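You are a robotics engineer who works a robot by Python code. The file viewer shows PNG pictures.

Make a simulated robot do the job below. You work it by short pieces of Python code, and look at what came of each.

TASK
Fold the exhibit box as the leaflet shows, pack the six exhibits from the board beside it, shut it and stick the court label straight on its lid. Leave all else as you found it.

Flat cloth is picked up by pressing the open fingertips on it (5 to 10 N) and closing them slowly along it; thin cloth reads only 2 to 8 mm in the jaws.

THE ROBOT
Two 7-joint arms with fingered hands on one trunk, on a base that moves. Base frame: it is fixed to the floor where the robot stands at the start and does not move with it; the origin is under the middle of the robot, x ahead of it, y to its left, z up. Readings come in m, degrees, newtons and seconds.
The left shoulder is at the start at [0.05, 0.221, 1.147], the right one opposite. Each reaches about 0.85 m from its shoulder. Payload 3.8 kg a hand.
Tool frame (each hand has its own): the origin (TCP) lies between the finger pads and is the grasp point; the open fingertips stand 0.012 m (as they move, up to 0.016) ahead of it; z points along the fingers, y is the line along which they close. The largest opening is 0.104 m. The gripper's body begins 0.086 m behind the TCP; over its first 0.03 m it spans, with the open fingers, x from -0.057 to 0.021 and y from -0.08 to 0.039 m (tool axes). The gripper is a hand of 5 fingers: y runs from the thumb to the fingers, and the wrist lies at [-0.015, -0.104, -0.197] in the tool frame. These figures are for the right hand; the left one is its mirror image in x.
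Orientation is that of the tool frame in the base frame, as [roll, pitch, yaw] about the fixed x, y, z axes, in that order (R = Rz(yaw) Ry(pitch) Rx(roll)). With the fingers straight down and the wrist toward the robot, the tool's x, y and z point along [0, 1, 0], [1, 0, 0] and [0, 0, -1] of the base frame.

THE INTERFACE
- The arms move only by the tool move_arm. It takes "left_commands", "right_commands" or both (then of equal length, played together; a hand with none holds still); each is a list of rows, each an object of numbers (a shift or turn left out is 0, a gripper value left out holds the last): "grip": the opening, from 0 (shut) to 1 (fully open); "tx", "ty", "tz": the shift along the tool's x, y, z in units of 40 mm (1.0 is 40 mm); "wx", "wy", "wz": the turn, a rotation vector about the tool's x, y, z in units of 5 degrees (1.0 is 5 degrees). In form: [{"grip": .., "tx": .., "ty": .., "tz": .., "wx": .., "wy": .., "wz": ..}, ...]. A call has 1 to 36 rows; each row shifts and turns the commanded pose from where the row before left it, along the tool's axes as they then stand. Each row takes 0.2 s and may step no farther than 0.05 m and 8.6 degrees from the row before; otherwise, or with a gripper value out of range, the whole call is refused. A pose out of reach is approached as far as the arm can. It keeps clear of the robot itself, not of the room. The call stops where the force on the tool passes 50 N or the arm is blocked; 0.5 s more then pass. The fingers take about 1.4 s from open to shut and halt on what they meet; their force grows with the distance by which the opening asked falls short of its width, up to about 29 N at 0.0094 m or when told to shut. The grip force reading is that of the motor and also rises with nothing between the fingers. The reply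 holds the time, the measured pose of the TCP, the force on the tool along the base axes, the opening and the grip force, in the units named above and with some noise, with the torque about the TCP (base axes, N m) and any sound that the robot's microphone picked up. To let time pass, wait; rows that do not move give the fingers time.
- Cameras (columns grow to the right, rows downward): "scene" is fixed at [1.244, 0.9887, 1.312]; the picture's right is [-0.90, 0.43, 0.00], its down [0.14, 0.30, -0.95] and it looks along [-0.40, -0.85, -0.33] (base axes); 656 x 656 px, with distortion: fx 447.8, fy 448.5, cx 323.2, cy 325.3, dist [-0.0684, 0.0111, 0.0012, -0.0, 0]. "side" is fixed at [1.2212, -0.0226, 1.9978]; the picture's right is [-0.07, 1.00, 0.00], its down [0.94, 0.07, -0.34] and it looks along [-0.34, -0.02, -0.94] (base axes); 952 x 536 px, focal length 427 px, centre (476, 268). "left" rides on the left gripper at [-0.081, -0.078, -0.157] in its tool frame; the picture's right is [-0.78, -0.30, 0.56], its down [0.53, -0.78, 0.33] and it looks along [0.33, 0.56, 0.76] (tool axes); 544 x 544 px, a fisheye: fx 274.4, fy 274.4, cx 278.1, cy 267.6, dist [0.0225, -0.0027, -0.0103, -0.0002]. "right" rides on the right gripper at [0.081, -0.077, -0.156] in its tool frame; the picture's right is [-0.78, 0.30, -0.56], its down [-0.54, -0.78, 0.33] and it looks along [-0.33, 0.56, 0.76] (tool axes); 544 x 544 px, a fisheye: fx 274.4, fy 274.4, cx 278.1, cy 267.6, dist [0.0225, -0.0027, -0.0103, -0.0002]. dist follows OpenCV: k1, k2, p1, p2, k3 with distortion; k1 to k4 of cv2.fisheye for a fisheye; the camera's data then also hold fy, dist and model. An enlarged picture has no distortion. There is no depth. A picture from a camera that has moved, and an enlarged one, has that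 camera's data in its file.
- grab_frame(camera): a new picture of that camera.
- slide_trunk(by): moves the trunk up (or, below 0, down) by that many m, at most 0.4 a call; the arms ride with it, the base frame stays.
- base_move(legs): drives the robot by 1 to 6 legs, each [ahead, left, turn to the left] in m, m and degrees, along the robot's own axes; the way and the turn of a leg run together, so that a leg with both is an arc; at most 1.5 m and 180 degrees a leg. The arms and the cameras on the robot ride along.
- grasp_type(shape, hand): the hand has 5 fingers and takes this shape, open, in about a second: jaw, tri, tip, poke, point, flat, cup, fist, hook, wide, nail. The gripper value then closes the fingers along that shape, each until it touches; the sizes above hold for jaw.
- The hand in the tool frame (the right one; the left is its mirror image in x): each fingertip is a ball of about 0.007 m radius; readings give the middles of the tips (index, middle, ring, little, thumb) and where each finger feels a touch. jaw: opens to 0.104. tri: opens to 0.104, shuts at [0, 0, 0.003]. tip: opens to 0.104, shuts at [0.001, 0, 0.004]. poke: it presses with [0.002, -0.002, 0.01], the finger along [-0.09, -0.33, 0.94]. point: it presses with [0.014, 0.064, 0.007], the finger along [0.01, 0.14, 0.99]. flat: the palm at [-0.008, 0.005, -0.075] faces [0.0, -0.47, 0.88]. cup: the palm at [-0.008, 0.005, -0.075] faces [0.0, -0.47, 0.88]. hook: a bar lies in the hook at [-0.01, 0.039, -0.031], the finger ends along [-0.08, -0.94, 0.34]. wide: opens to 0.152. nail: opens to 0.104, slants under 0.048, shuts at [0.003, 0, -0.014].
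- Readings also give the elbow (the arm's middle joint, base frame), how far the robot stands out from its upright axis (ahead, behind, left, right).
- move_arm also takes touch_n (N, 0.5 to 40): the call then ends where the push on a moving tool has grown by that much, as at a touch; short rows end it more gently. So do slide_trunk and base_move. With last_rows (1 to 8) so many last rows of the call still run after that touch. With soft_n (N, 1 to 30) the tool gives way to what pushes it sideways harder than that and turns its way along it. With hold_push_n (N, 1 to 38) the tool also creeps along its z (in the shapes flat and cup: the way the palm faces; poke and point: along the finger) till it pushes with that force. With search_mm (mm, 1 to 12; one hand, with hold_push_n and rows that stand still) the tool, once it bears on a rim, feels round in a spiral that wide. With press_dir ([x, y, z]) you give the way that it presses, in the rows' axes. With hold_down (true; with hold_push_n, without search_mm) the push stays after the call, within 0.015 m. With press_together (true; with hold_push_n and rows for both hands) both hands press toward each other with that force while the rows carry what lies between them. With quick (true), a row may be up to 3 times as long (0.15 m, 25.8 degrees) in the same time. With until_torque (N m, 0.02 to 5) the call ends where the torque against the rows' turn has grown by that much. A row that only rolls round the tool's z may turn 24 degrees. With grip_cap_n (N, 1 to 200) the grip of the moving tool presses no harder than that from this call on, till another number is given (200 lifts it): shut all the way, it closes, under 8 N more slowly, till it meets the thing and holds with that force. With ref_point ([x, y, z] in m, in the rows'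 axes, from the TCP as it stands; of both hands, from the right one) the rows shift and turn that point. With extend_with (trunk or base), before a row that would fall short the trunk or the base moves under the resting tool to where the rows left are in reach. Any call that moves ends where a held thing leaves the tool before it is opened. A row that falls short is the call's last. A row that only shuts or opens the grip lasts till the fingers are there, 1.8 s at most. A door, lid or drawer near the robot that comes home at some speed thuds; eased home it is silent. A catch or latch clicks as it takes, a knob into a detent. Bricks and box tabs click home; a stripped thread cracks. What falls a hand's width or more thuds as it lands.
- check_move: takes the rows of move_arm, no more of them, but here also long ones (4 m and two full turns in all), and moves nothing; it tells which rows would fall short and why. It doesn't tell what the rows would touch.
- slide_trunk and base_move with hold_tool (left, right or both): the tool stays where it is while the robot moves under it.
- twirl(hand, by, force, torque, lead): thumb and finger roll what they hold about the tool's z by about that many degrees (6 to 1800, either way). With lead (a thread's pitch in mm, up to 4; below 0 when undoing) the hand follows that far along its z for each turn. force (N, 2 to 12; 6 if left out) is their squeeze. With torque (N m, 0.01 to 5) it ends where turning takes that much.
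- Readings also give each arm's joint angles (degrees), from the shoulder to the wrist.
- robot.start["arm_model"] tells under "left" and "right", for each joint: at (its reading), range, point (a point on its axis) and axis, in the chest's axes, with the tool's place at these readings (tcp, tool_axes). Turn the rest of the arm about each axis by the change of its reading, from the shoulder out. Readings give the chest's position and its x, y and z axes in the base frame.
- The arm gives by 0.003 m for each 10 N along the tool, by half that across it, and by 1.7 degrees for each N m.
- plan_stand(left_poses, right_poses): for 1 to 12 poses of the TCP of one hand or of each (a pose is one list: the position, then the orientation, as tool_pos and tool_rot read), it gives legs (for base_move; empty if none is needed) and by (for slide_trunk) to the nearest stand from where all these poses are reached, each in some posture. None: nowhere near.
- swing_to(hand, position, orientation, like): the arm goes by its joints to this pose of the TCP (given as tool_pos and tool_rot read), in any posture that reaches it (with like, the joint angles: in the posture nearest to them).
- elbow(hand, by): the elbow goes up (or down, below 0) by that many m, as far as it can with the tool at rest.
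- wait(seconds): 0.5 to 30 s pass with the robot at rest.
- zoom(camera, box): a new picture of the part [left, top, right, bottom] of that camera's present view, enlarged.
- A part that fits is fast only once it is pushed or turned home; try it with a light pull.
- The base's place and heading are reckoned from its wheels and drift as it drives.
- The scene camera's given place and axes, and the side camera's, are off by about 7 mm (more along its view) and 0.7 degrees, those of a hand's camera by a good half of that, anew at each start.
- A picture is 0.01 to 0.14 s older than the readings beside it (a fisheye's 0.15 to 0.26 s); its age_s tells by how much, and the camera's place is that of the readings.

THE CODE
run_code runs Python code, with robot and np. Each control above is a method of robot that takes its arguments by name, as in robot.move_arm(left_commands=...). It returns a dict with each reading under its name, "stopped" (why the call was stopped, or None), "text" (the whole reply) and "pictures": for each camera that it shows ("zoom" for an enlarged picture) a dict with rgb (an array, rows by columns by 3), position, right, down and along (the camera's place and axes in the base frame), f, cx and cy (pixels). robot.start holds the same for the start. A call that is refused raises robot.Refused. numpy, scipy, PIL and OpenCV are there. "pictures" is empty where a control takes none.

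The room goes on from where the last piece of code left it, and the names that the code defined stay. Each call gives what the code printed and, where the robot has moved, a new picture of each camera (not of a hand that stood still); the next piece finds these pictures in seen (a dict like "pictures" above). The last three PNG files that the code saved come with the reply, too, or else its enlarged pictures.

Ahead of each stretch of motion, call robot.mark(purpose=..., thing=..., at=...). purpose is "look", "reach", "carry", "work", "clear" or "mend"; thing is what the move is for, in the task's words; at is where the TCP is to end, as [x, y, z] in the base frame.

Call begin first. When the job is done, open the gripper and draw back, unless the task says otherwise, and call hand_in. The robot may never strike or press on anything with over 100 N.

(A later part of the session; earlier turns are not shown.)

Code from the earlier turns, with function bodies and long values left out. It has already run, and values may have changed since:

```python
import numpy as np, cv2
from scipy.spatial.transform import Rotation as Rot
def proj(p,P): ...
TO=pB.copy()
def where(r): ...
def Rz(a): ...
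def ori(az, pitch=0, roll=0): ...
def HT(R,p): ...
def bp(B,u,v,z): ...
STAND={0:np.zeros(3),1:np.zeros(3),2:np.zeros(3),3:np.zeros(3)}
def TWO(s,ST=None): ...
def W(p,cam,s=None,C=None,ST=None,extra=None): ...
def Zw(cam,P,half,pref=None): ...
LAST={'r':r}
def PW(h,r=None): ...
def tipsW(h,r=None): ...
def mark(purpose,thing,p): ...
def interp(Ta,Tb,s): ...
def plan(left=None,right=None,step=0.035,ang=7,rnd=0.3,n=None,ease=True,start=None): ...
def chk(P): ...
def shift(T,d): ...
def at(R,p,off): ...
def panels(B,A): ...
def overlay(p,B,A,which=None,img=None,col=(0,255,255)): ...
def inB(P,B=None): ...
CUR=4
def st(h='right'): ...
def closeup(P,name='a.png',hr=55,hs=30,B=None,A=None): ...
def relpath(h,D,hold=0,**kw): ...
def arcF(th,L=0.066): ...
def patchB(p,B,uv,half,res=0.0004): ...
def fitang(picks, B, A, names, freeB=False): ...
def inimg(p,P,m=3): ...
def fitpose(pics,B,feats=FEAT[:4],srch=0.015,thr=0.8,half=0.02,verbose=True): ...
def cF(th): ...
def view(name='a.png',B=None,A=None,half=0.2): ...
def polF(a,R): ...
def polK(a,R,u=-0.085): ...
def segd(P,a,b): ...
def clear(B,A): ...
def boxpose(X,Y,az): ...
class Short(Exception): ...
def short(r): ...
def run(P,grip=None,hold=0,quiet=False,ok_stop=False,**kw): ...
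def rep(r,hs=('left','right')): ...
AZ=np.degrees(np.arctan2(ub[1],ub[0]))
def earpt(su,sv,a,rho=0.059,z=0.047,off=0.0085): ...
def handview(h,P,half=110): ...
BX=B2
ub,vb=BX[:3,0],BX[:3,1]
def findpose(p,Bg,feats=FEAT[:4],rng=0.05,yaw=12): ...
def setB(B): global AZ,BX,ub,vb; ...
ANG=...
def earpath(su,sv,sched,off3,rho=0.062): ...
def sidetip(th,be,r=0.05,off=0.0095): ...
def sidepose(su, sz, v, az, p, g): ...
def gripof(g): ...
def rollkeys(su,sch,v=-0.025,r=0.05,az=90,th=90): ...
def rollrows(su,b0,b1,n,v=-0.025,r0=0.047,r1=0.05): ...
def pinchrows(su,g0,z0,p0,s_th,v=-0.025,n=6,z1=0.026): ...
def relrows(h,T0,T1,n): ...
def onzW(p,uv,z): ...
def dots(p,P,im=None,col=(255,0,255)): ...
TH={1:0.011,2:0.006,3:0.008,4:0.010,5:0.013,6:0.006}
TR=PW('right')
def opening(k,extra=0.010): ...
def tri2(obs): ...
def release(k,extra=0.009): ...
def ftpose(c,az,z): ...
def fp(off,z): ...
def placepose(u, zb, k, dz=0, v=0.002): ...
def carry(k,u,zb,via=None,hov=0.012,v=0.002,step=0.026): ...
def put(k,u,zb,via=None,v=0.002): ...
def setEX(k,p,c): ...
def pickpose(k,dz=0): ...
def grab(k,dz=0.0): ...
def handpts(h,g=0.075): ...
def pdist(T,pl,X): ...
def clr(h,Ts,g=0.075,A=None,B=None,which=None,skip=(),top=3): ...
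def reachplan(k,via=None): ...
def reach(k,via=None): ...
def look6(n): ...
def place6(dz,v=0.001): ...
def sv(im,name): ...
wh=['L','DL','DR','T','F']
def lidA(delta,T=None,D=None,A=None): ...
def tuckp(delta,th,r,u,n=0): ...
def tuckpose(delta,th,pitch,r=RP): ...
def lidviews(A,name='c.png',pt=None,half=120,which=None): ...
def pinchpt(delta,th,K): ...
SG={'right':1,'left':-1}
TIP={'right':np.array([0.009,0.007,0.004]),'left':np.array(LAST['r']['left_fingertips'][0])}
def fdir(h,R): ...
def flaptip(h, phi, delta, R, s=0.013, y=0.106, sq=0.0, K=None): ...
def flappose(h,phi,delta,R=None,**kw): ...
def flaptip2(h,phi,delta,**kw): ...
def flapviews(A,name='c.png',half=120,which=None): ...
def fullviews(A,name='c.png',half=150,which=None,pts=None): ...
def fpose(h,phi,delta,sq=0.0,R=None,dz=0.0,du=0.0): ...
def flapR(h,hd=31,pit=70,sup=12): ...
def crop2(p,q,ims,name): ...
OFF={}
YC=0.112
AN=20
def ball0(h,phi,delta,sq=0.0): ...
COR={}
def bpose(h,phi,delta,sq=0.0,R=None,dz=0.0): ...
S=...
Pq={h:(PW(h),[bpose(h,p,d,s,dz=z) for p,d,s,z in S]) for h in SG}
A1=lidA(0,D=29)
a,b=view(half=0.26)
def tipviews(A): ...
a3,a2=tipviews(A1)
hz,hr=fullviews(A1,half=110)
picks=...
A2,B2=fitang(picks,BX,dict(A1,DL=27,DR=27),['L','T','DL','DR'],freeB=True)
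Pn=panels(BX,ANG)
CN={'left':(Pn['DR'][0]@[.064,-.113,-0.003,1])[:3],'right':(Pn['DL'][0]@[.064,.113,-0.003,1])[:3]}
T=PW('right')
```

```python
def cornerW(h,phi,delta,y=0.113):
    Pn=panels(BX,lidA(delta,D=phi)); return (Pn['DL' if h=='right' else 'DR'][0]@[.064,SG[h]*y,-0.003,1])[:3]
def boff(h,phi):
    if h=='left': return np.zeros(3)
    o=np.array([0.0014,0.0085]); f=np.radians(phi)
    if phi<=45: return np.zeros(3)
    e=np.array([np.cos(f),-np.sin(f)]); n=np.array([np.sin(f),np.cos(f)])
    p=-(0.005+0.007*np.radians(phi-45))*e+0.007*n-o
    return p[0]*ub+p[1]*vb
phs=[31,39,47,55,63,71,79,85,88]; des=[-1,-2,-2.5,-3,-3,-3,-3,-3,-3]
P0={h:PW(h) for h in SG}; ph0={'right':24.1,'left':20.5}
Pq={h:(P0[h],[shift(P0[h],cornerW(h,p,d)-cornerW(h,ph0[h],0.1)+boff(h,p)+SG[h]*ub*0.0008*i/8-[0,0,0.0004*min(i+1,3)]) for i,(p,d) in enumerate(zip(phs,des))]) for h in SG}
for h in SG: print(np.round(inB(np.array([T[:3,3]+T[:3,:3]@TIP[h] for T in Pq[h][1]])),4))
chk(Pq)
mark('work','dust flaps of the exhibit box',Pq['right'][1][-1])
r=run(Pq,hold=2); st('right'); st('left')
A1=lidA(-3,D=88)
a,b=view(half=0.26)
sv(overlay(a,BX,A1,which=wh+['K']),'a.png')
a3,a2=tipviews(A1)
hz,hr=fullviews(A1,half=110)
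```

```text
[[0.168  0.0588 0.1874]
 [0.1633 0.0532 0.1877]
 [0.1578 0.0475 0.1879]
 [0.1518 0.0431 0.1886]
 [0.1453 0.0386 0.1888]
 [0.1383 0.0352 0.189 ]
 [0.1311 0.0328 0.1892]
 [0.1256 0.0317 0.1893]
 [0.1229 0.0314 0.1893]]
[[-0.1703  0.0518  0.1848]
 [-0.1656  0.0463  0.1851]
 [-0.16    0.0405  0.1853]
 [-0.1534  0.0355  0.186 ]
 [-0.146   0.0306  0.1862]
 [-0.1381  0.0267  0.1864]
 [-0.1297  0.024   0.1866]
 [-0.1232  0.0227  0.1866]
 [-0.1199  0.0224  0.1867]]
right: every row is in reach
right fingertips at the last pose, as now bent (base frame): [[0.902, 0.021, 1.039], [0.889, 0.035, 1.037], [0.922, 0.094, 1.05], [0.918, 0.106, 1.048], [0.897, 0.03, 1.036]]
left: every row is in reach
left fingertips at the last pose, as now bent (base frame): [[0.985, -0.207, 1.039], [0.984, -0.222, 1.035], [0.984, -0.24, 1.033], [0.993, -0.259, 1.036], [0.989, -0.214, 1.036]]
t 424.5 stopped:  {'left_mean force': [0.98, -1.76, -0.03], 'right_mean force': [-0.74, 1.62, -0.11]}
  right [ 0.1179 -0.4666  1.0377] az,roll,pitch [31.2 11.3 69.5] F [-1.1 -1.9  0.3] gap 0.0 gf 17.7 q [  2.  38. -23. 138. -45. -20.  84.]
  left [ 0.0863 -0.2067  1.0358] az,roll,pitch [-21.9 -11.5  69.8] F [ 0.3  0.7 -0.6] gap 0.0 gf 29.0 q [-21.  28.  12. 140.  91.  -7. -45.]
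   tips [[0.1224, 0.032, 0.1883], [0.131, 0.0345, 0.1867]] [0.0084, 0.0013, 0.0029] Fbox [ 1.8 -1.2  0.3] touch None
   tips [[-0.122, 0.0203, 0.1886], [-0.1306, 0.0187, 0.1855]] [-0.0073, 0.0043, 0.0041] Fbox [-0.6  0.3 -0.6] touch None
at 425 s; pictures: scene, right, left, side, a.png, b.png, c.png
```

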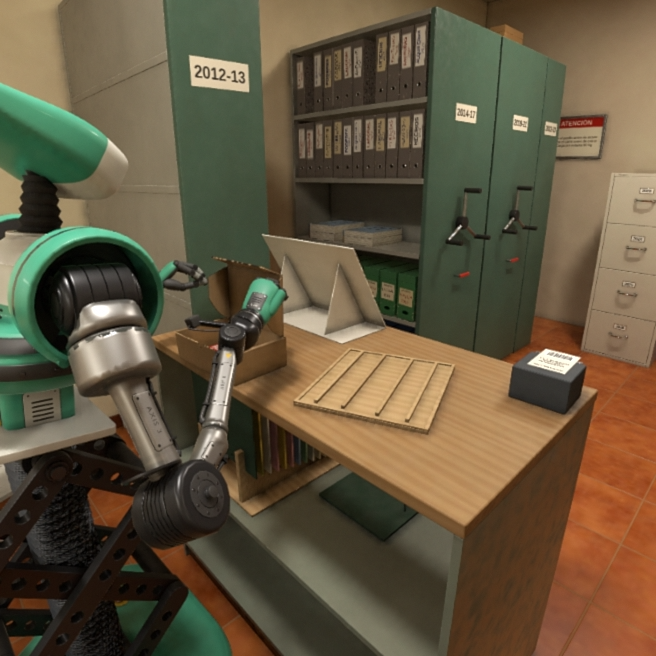

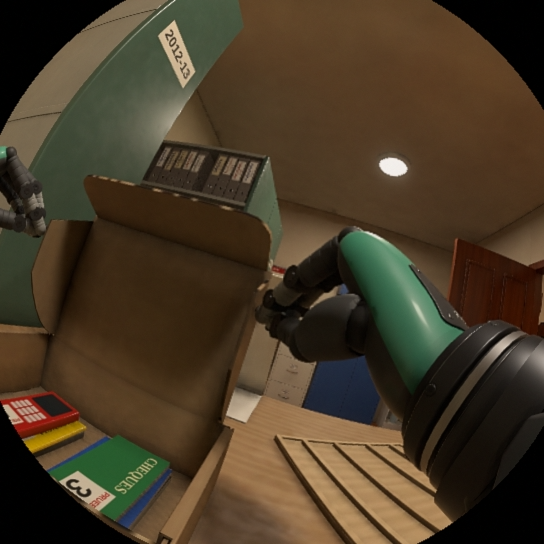

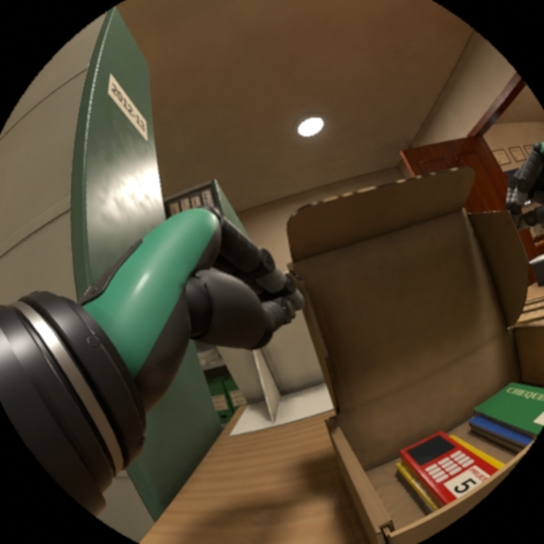

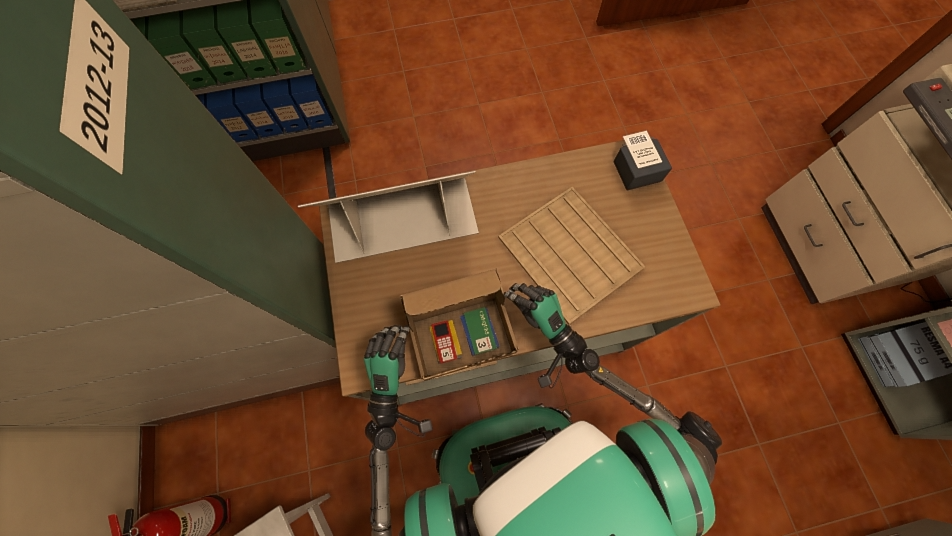

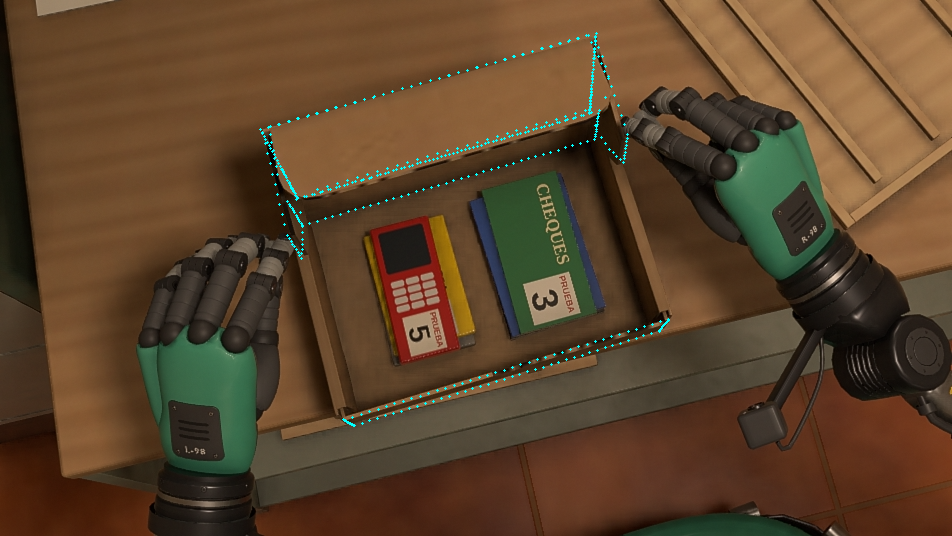

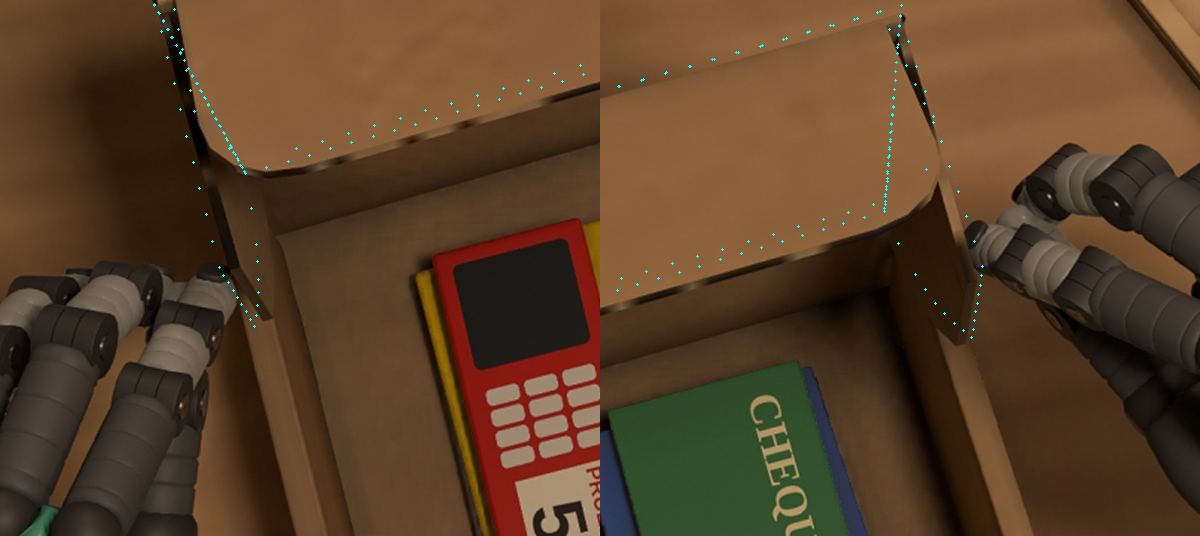

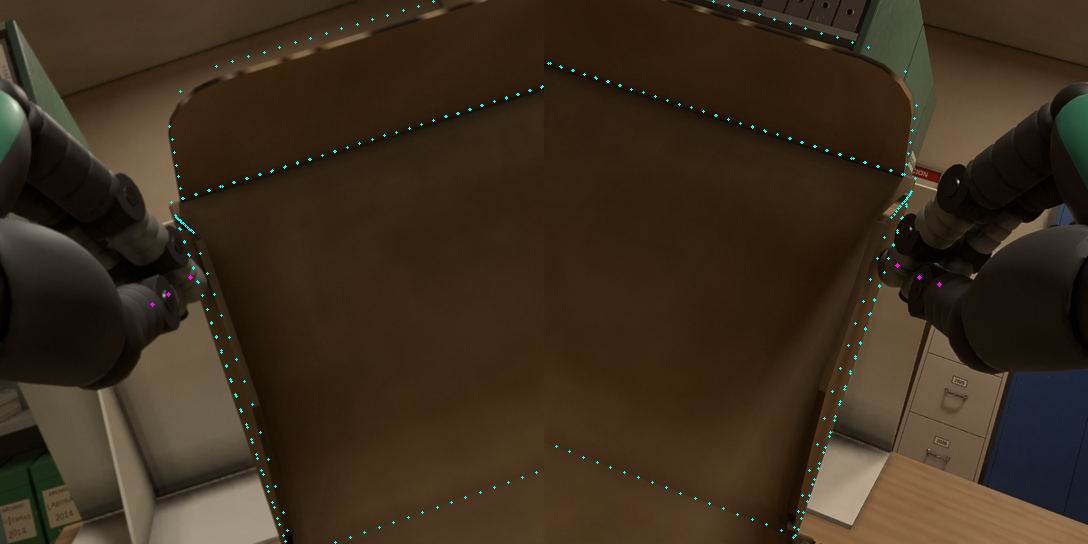

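```python
def lidpt(h,o,b,y,delta):
    return (panels(BX,lidA(delta))['L'][0]@[y,-SG[h]*(0.1135+o),-b,1])[:3]
def flapR(h,hd=19,pit=68,sup=25): return ori(AZ+SG[h]*hd,pit)@Rz(SG[h]*sup)
K={}
for h in SG:
    T0=PW(h); RF=HT(flapR(h),[0,0,0])
    K[h]=[at(interp(T0,RF,f)[:3,:3],lidpt(h,o,b,y,-3),TIP[h]) for f,o,b,y in ((0.2,0.040,-0.056,0.114),(0.55,0.060,-0.038,0.118),(1.0,0.046,-0.012,0.122))]
Pm=plan(left=K['left'],right=K['right'],step=0.018)
print(len(Pm['left'][1])); chk(Pm)
for h in SG: clr(h,Pm[h][1][-3:],g=0.015,A=lidA(-3,D=48),top=3)
mark('reach','dust flaps of the exhibit box',K['right'][-1])
r=run(Pm); st('right'); st('left')
print('odometry',where(r))
r=robot.base_move(legs=[[-0.13,0,0]],hold_tool='both'); LAST['r']=r; rep(r); st('right'); st('left'); print('odometry',where(r))
A1=lidA(-3,D=48)
a,b=view(half=0.26)
sv(overlay(a,BX,A1,which=wh+['K']),'a.png')
a3,a2=tipviews(A1)
hz,hr=fullviews(A1,half=110)
```

```text
7
left: every row is in reach
left fingertips at the last pose, as now bent (base frame): [[0.945, -0.259, 1.048], [0.949, -0.273, 1.041], [0.954, -0.29, 1.036], [0.967, -0.305, 1.036], [0.951, -0.264, 1.044]]
right: every row is in reach
right fingertips at the last pose, as now bent (base frame): [[0.849, 0.043, 1.047], [0.841, 0.06, 1.042], [0.889, 0.108, 1.055], [0.888, 0.12, 1.05], [0.847, 0.053, 1.043]]
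right clear: [(('tmid', 'DL'), 0.007, 2), (('ttip', 'DL'), 0.014, 0), (('itip', 'DL'), 0.016, 0)]
left clear: [(('tmid', 'DR'), 0.009, 2), (('ttip', 'DR'), 0.011, 0), (('itip', 'DR'), 0.012, 0)]
t 426.4 stopped:  {}
  left [ 0.1345 -0.1694  1.0441] az,roll,pitch [ -5.5 -23.1  66. ] F [-1.  -0.3  0. ] gap 0.0 gf 29.3 q [ -5.  -4.  12. 139.  35. -27.  -6.]
  right [ 0.1611 -0.4989  1.0433] az,roll,pitch [13.1 22.8 66.2] F [-0.5  0.6 -0.3] gap 0.0 gf 18.3 q [  8.  28. -26. 136. -44. -40.  82.]
   tips [[0.158, 0.0758, 0.1954], [0.1665, 0.0755, 0.1921]] [0.0084, 0.0013, 0.0029] Fbox [-0.7 -0.4 -0.3] touch None
   tips [[-0.1577, 0.0734, 0.1978], [-0.1649, 0.0692, 0.1937]] [-0.0073, 0.0043, 0.0041] Fbox [ 0.2 -1.   0. ] touch None
Traceback (most recent call last):
  File "code170", line 13, in <module>
    print('odometry',where(r))
                     ~~~~~^^^
  File "code14", line 3, in where
    x=r['robot x, y, heading']; p=b2t([x[0],x[1],0]); return [p[0],p[1],(x[2]-TH+180)%360-180]
                                  ~~~^^^^^^^^^^^^^^^
  File "code12", line 4, in b2t
    def b2t(p): return TR.T@(np.asarray(p,float)-TO)
                       ~~~~^^~~~~~~~~~~~~~~~~~~~~~~~
ValueError: matmul: Input operand 1 has a mismatch in its core dimension 0, with gufunc signature (n?,k),(k,m?)->(n?,m?) (size 3 is different from 4)
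at 426 s; pictures: scene, right, left, side
```

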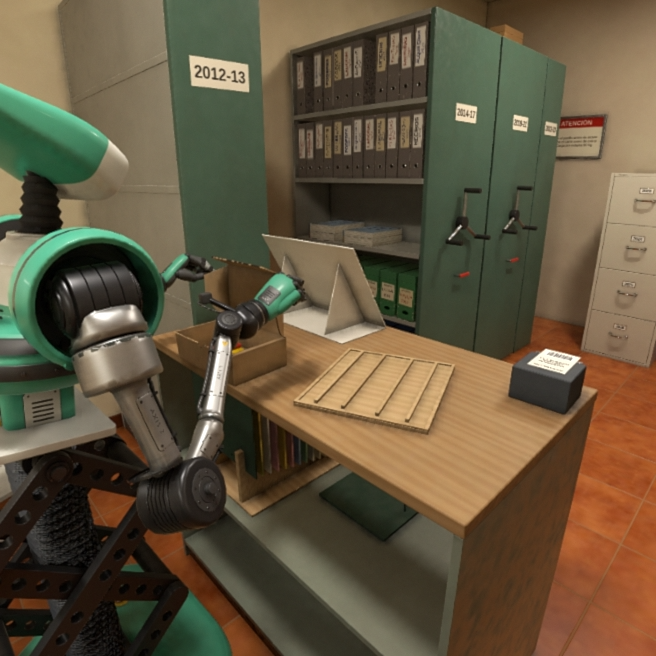

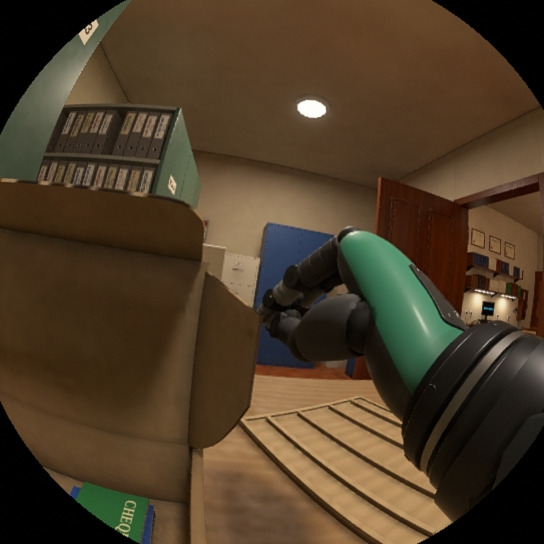

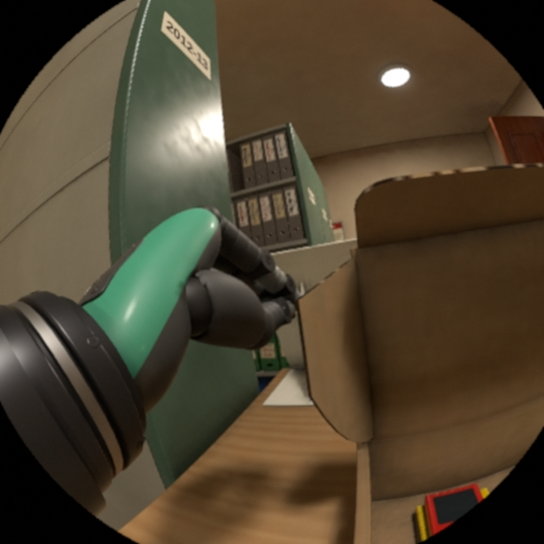

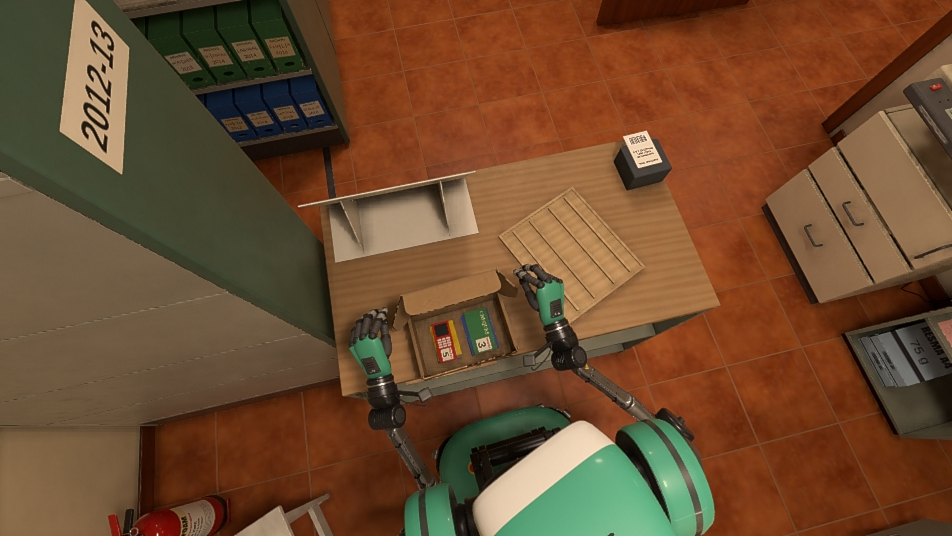

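```python
print(np.shape(TR),np.shape(TO),TH,STAND)
print(LAST['r']['robot x, y, heading'])
```

```text
(4, 4) (3,) {1: 0.011, 2: 0.006, 3: 0.008, 4: 0.01, 5: 0.013, 6: 0.006} {0: array([0., 0., 0.]), 1: array([0., 0., 0.]), 2: array([-0.07070727, -0.00886166,  0.07724255]), 3: array([-0.06492411, -0.01250378,  0.07006618]), 4: array([-0.06521234, -0.00846239,  0.07129229])}
[1.3748, 0.1043, -163.6]
at 426 s; pictures: none, as the robot has not moved
```

```python
def where(r=None):
    x=(LAST['r'] if r is None else r)['robot x, y, heading']; T=TWO(CUR)@HT(Rz(x[2]),[x[0],x[1],0])
    return [float(T[0,3]),float(T[1,3]),float(np.degrees(np.arctan2(T[1,0],T[0,0])))]
print('before',np.round(where(),4))
mark('reach','dust flaps of the exhibit box',PW('right'))
r=robot.base_move(legs=[[-0.13,0,0]],hold_tool='both'); LAST['r']=r; rep(r); st('right'); st('left'); print('after',np.round(where(),4))
A1=lidA(-3,D=48)
a,b=view(half=0.26)
sv(dots(a,np.vstack([tipsW('left')[[0]],tipsW('right')[[0]]]),overlay(a,BX,A1,which=wh+['K'])),'a.png')
a3,a2=tipviews(A1)
hz,hr=fullviews(A1,half=110)
print(proj(a3,tipsW('left')[[0]])-[176,0],proj(a2,tipsW('right')[[0]])+[424,0])
```

```text
before [-0.3631 -0.4264  2.8035]
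t 429.5 stopped:  {}
  left [ 0.1332 -0.1678  1.0431] az,roll,pitch [ -5.5 -23.   66.1] F [-0.8 -0.4  0.2] gap 0.0 gf 29.4 q [ 19.  -2.   9. 112.  31. -25.  -6.]
  right [ 0.1601 -0.5001  1.0441] az,roll,pitch [13.1 23.1 66. ] F [-0.9 -0.7 -0.4] gap 0.0 gf 18.4 q [ 29.  21. -27. 109. -38. -32.  82.]
   tips [[0.1591, 0.0747, 0.1962], [0.1676, 0.0745, 0.1928]] [0.0084, 0.0013, 0.0029] Fbox [ 0.7 -0.9 -0.4] touch None
   tips [[-0.1594, 0.0722, 0.1968], [-0.1666, 0.068, 0.1927]] [-0.0073, 0.0043, 0.0041] Fbox [ 0.4 -0.8  0.2] touch None
after [-0.4927 -0.4315  3.1035]
[[206.60732796 303.64850148]] [[995.97171655 246.45874411]]
at 430 s; pictures: scene, side, a.png, b.png, c.png
```

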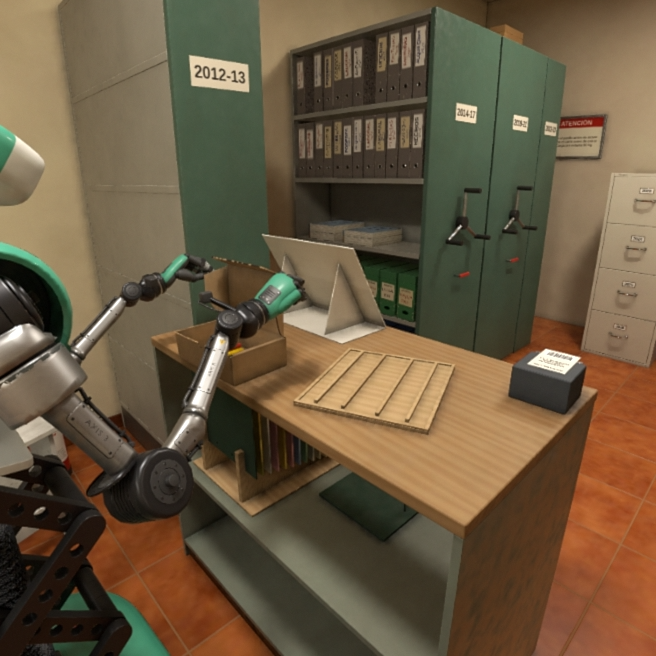

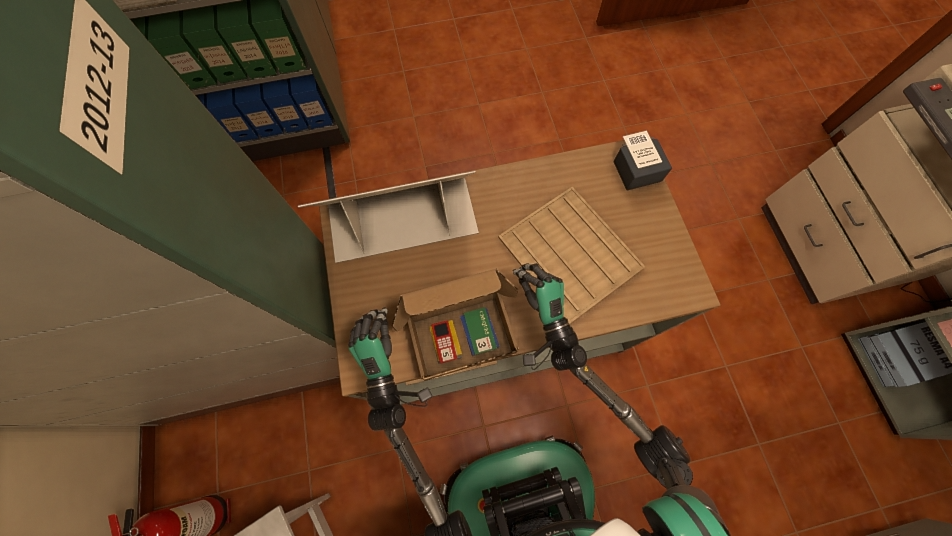

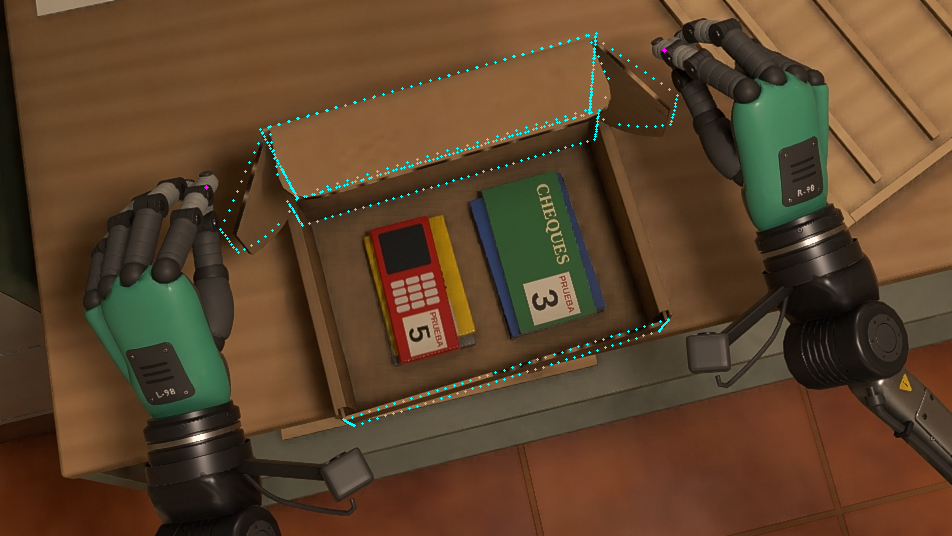

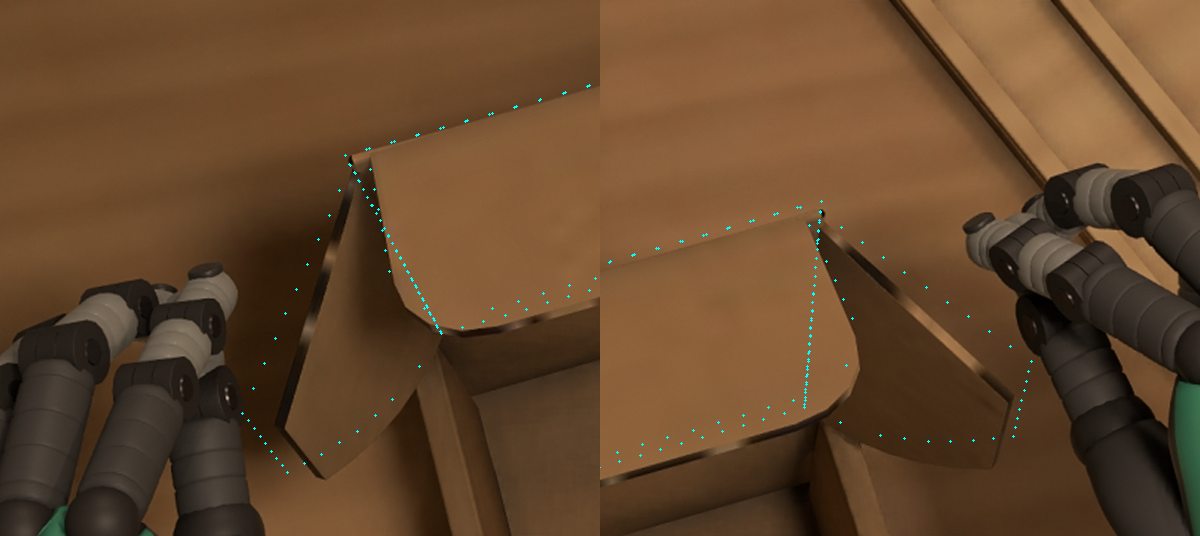

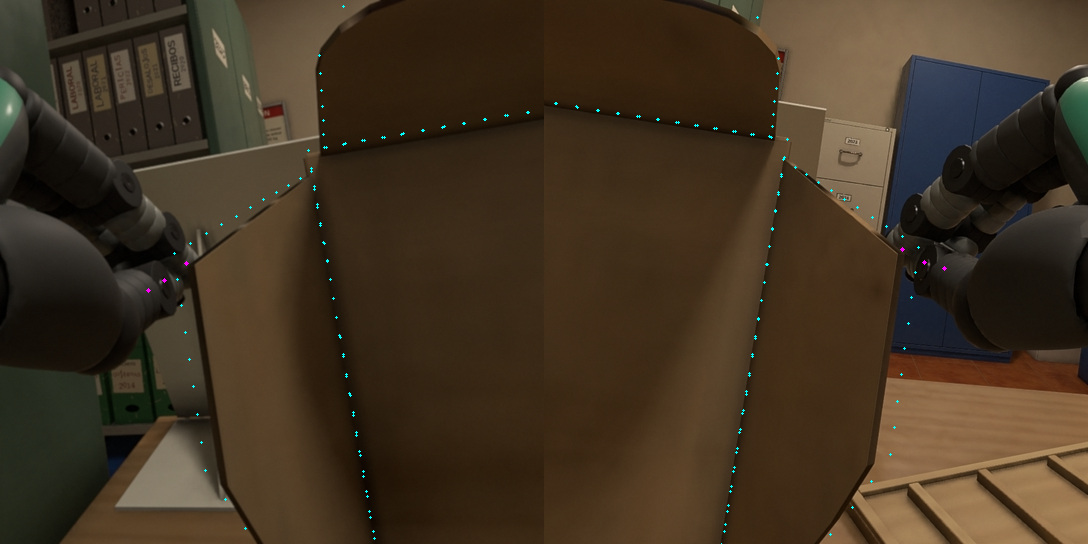

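```python
ANG.update(T=67)
BIAS={'left':np.array([0.0005,0.002]),'right':np.array([-0.0015,0.0015])}   # seen minus kinematic, (u,v)
def lpose(h,o,b,y,delta,R=None,dz=0): return at(flapR(h) if R is None else R,lidpt(h,o,b,y,delta)-BIAS[h][0]*ub-BIAS[h][1]*vb+[0,0,dz],TIP[h])
seq=[(0.035,-0.014,0),(0.024,-0.0175,0),(0.016,-0.0225,-0.0004),(0.009,-0.0255,-0.0008),(0.0045,-0.0265,-0.001)]
Pq={h:(PW(h),[lpose(h,o,b_,0.122,-3,dz=z) for o,b_,z in seq]) for h in SG}
mark('work','dust flaps of the exhibit box',Pq['right'][1][-1])
r=run(Pq,hold=2); st('right'); st('left')
A1=lidA(-3,D=95)
a,b=view(half=0.26)
sv(dots(a,np.vstack([tipsW('left')[[0]],tipsW('right')[[0]]]),overlay(a,BX,A1,which=wh+['K'])),'a.png')
def tipviews(A,which=None,d=0.02):
    a2=W(Zw('side',tipsW('right')[0]-0.01*ub-d*vb,30),'side'); a3=W(Zw('side',tipsW('left')[0]+0.01*ub-d*vb,30),'side')
    sv(np.hstack([overlay(a3,BX,A,which=which or wh)[:,176:776],overlay(a2,BX,A,which=which or wh)[:,176:776]]),'b.png'); return a3,a2
a3,a2=tipviews(A1)
hz,hr=fullviews(A1,half=140)
```

```text
t 431.4 stopped:  {'left_mean force': [1.01, -4.14, -0.13], 'right_mean force': [-1.61, 4.77, 0.24]}
  right [ 0.1419 -0.4616  1.0448] az,roll,pitch [12.6 23.  65.9] F [-0.2 -5.8  0.3] gap 0.0 gf 17.9 q [ 28.  16. -30. 111. -43. -36.  81.]
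  left [ 0.1217 -0.2098  1.0429] az,roll,pitch [ -5.3 -23.   66.1] F [-0.5  5.2  0.6] gap 0.0 gf 29.1 q [ 15.  -5.   4. 116.  18. -23.   3.]
   tips [[0.1196, 0.0592, 0.1969], [0.1281, 0.0588, 0.1935]] [0.0084, 0.0013, 0.0029] Fbox [ 5.8 -0.6  0.3] touch None
   tips [[-0.1183, 0.0588, 0.1953], [-0.1264, 0.054, 0.1928]] [-0.0066, 0.0036, 0.0053] Fbox [-5.2 -0.2  0.6] touch None
at 433 s; pictures: scene, right, left, side, a.png, b.png, c.png
```

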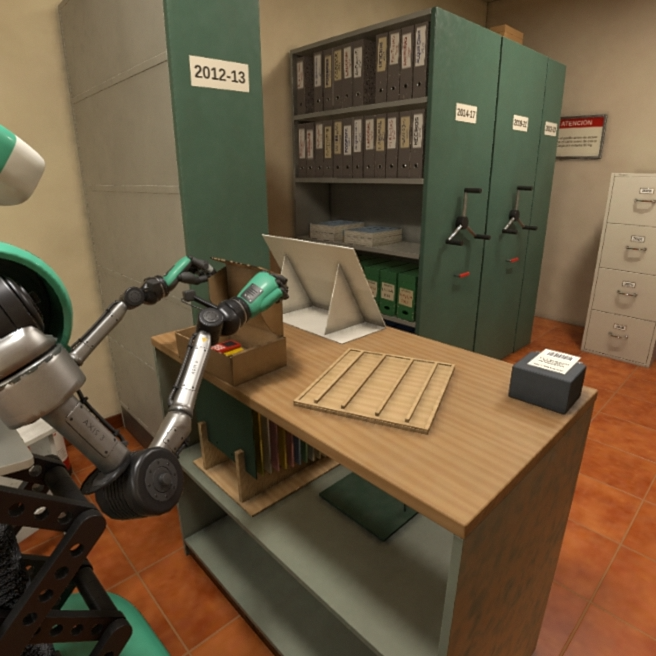

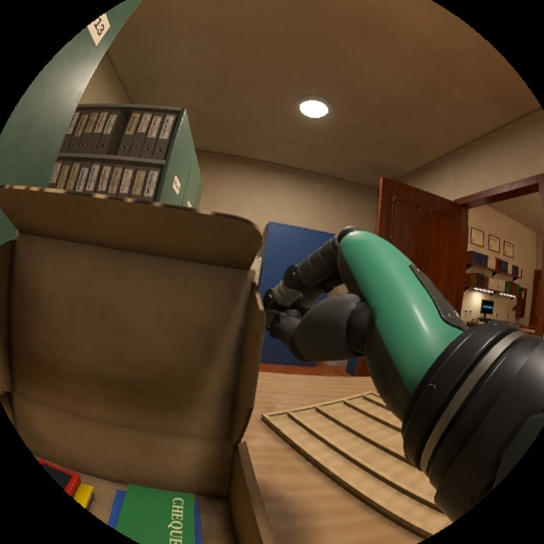

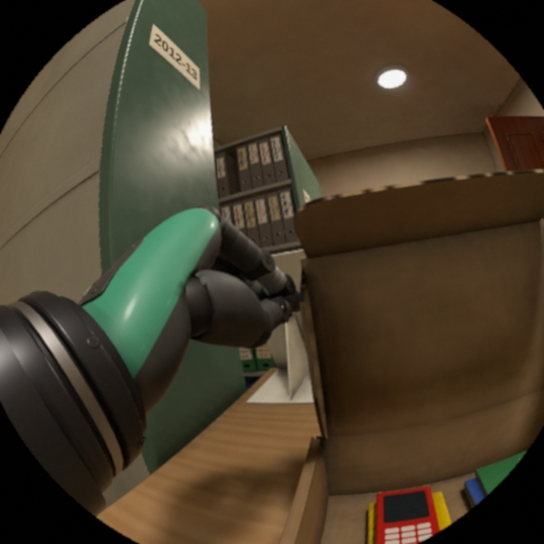

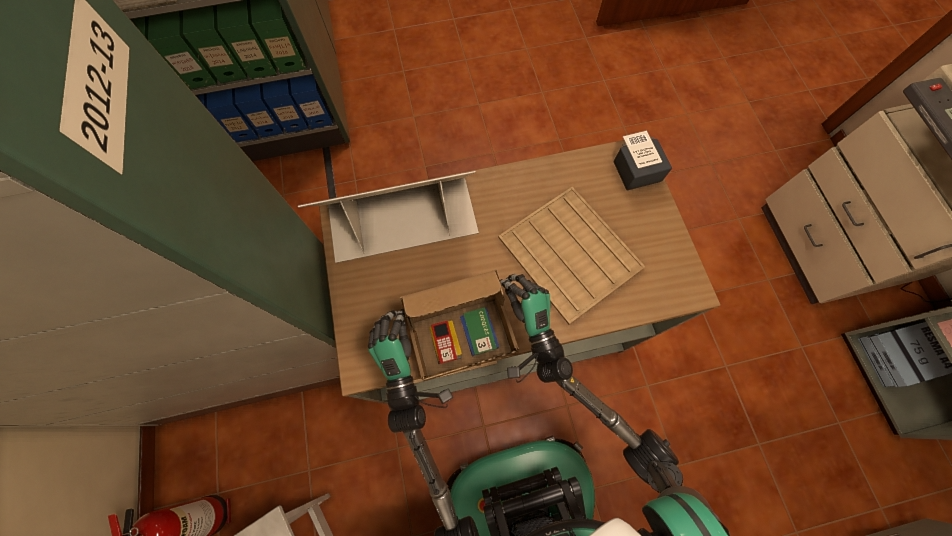

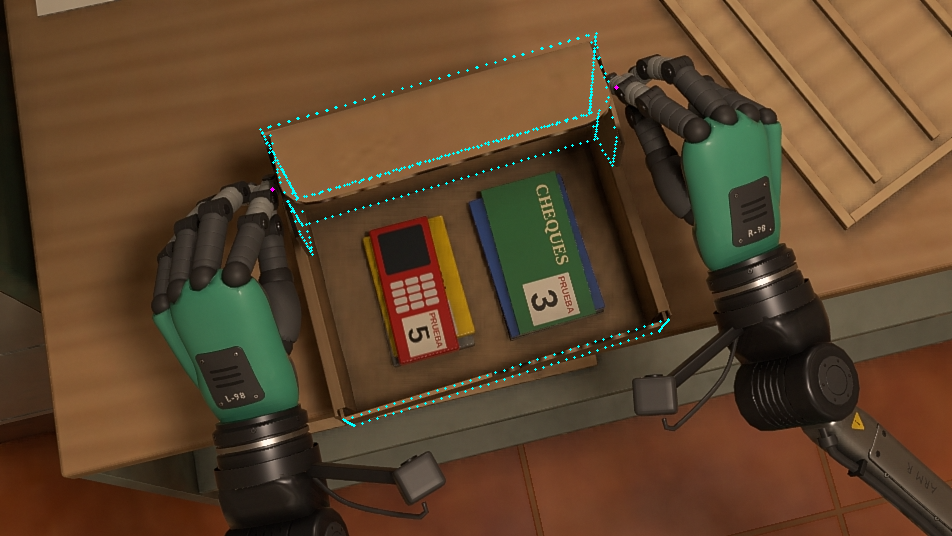

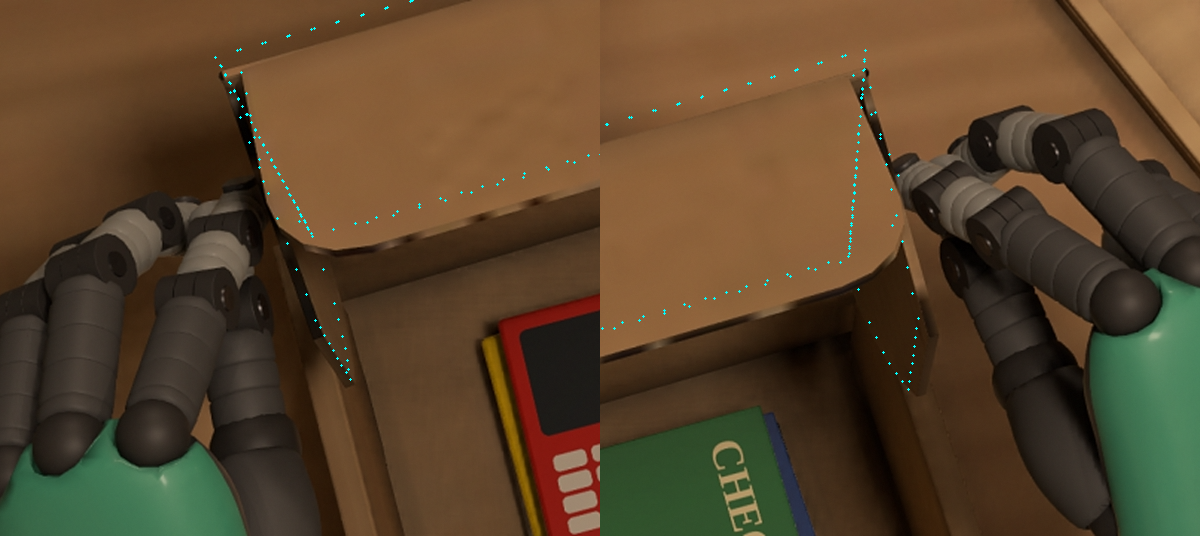

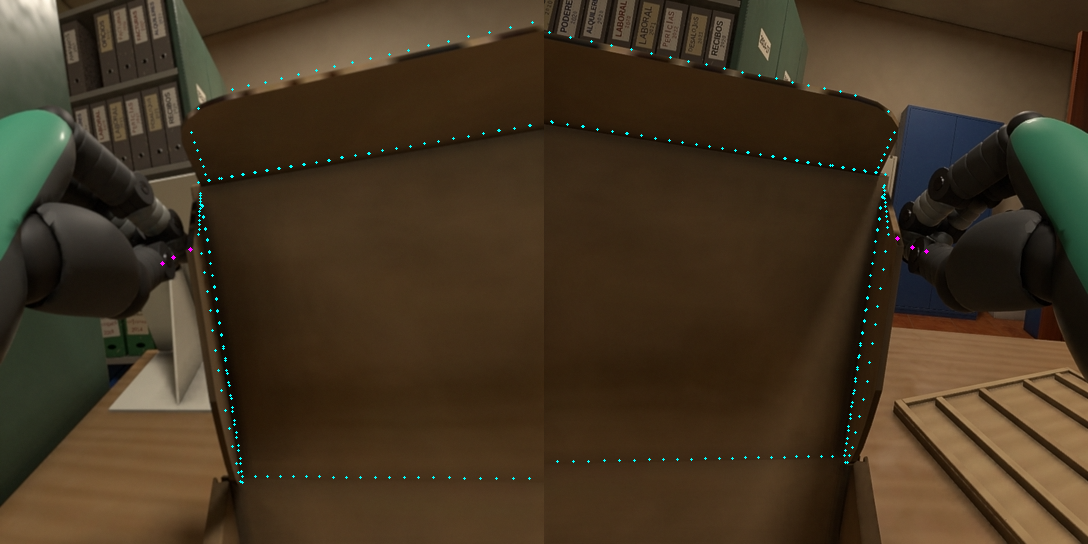

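```python
HG=panels(BX,ANG)['L'][0][:3,3].copy(); print('hinge',inB(HG))
def Ru(deg): return Rot.from_rotvec(ub*np.radians(deg)).as_matrix()   # +: top goes toward the robot
print(BX[:3,:3].T@Ru(10)@[0,0,1])
P0={h:PW(h) for h in SG}; B0={h:tipsW(h)[0].copy() for h in SG}; TP={h:np.array(LAST['r'][h+'_fingertips'][0]) for h in SG}
SQ={'left':0.0007,'right':0.0013}
def swing(h,d,rad=0.001):
    x=B0[h]-HG; xu=x@ub; xr=x-xu*ub; f=min(1,d/12)
    p=HG+xu*ub+Ru(d)@xr*(1-rad*f/np.linalg.norm(xr))-SG[h]*SQ[h]*min(1,d/6)*ub
    return at(Ru(-10*d/60)@P0[h][:3,:3],p,TP[h])
ds=[3,7,12,18,24,30,36,42,48,54,59,62]
for h in SG: clr(h,[swing(h,d) for d in ds],g=0.015,A=[lidA(d-1,D=94) for d in ds],skip=('itip',),top=5)
chk({h:(P0[h],[swing(h,d) for d in ds]) for h in SG})
mark('work','lid of the exhibit box',swing('right',62))
r=run({h:(P0[h],[swing(h,d) for d in ds[:6]]) for h in SG},hold=2); st('right'); st('left')
A1=lidA(29,D=94)
a,b=view(half=0.26)
sv(dots(a,np.vstack([tipsW('left')[[0]],tipsW('right')[[0]]]),overlay(a,BX,A1,which=wh+['K'])),'a.png')
sv(overlay(b,BX,A1,which=wh+['K']),'b.png')
hz,hr=fullviews(A1,half=140)
```

```text
hinge [[-2.48443229e-17  8.12914781e-02  7.39887294e-02]]
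[-7.17006398e-19 -1.73648178e-01  9.84807753e-01]
right clear: [(('ttip', 'DL'), 0.001, 1), (('tmid', 'DL'), 0.01, 1), (('tmid', 'T'), 0.012, 11), (('mtip', 'DL'), 0.015, 1), (('ipip', 'L'), 0.015, 11)]
left clear: [(('ttip', 'DR'), -0.001, 1), (('tmid', 'DR'), 0.01, 0), (('tmid', 'T'), 0.011, 11), (('ipip', 'L'), 0.013, 11), (('mtip', 'DR'), 0.013, 1)]
right: every row is in reach
right fingertips at the last pose, as now bent (base frame): [[0.968, 0.037, 0.963], [0.961, 0.054, 0.957], [1.005, 0.101, 0.981], [1.005, 0.114, 0.977], [0.966, 0.047, 0.959]]
left: every row is in reach
left fingertips at the last pose, as now bent (base frame): [[1.041, -0.182, 0.962], [1.042, -0.202, 0.957], [1.048, -0.216, 0.952], [1.062, -0.232, 0.953], [1.044, -0.194, 0.964]]
t 436.7 stopped:  {'left_mean force': [0.3, 0.06, -0.16], 'right_mean force': [-0.17, 1.02, 0.22]}
  right [ 0.084  -0.4642  1.0148] az,roll,pitch [11.1 23.8 60.8] F [ 0.1 -0.9  0.1] gap 0.0 gf 18.0 q [ 19.  19. -32. 122. -41. -42.  78.]
  left [ 0.0651 -0.2153  1.0154] az,roll,pitch [ -3.1 -23.8  60.7] F [0.4 0.7 0. ] gap 0.0 gf 29.2 q [  4.   3.  -0. 128.   5. -27.  23.]
   tips [[0.1183, 0.0014, 0.1667], [0.1259, 0.0006, 0.1628]] [0.0084, 0.0013, 0.0029] Fbox [0.9 0.  0.1] touch None
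   tips [[-0.1173, -0.0018, 0.1648], [-0.1279, -0.0008, 0.1708]] [-0.0054, -0.0004, 0.0028] Fbox [-0.7  0.4  0. ] touch None
at 437 s; pictures: scene, right, left, side, a.png, b.png, c.png
```

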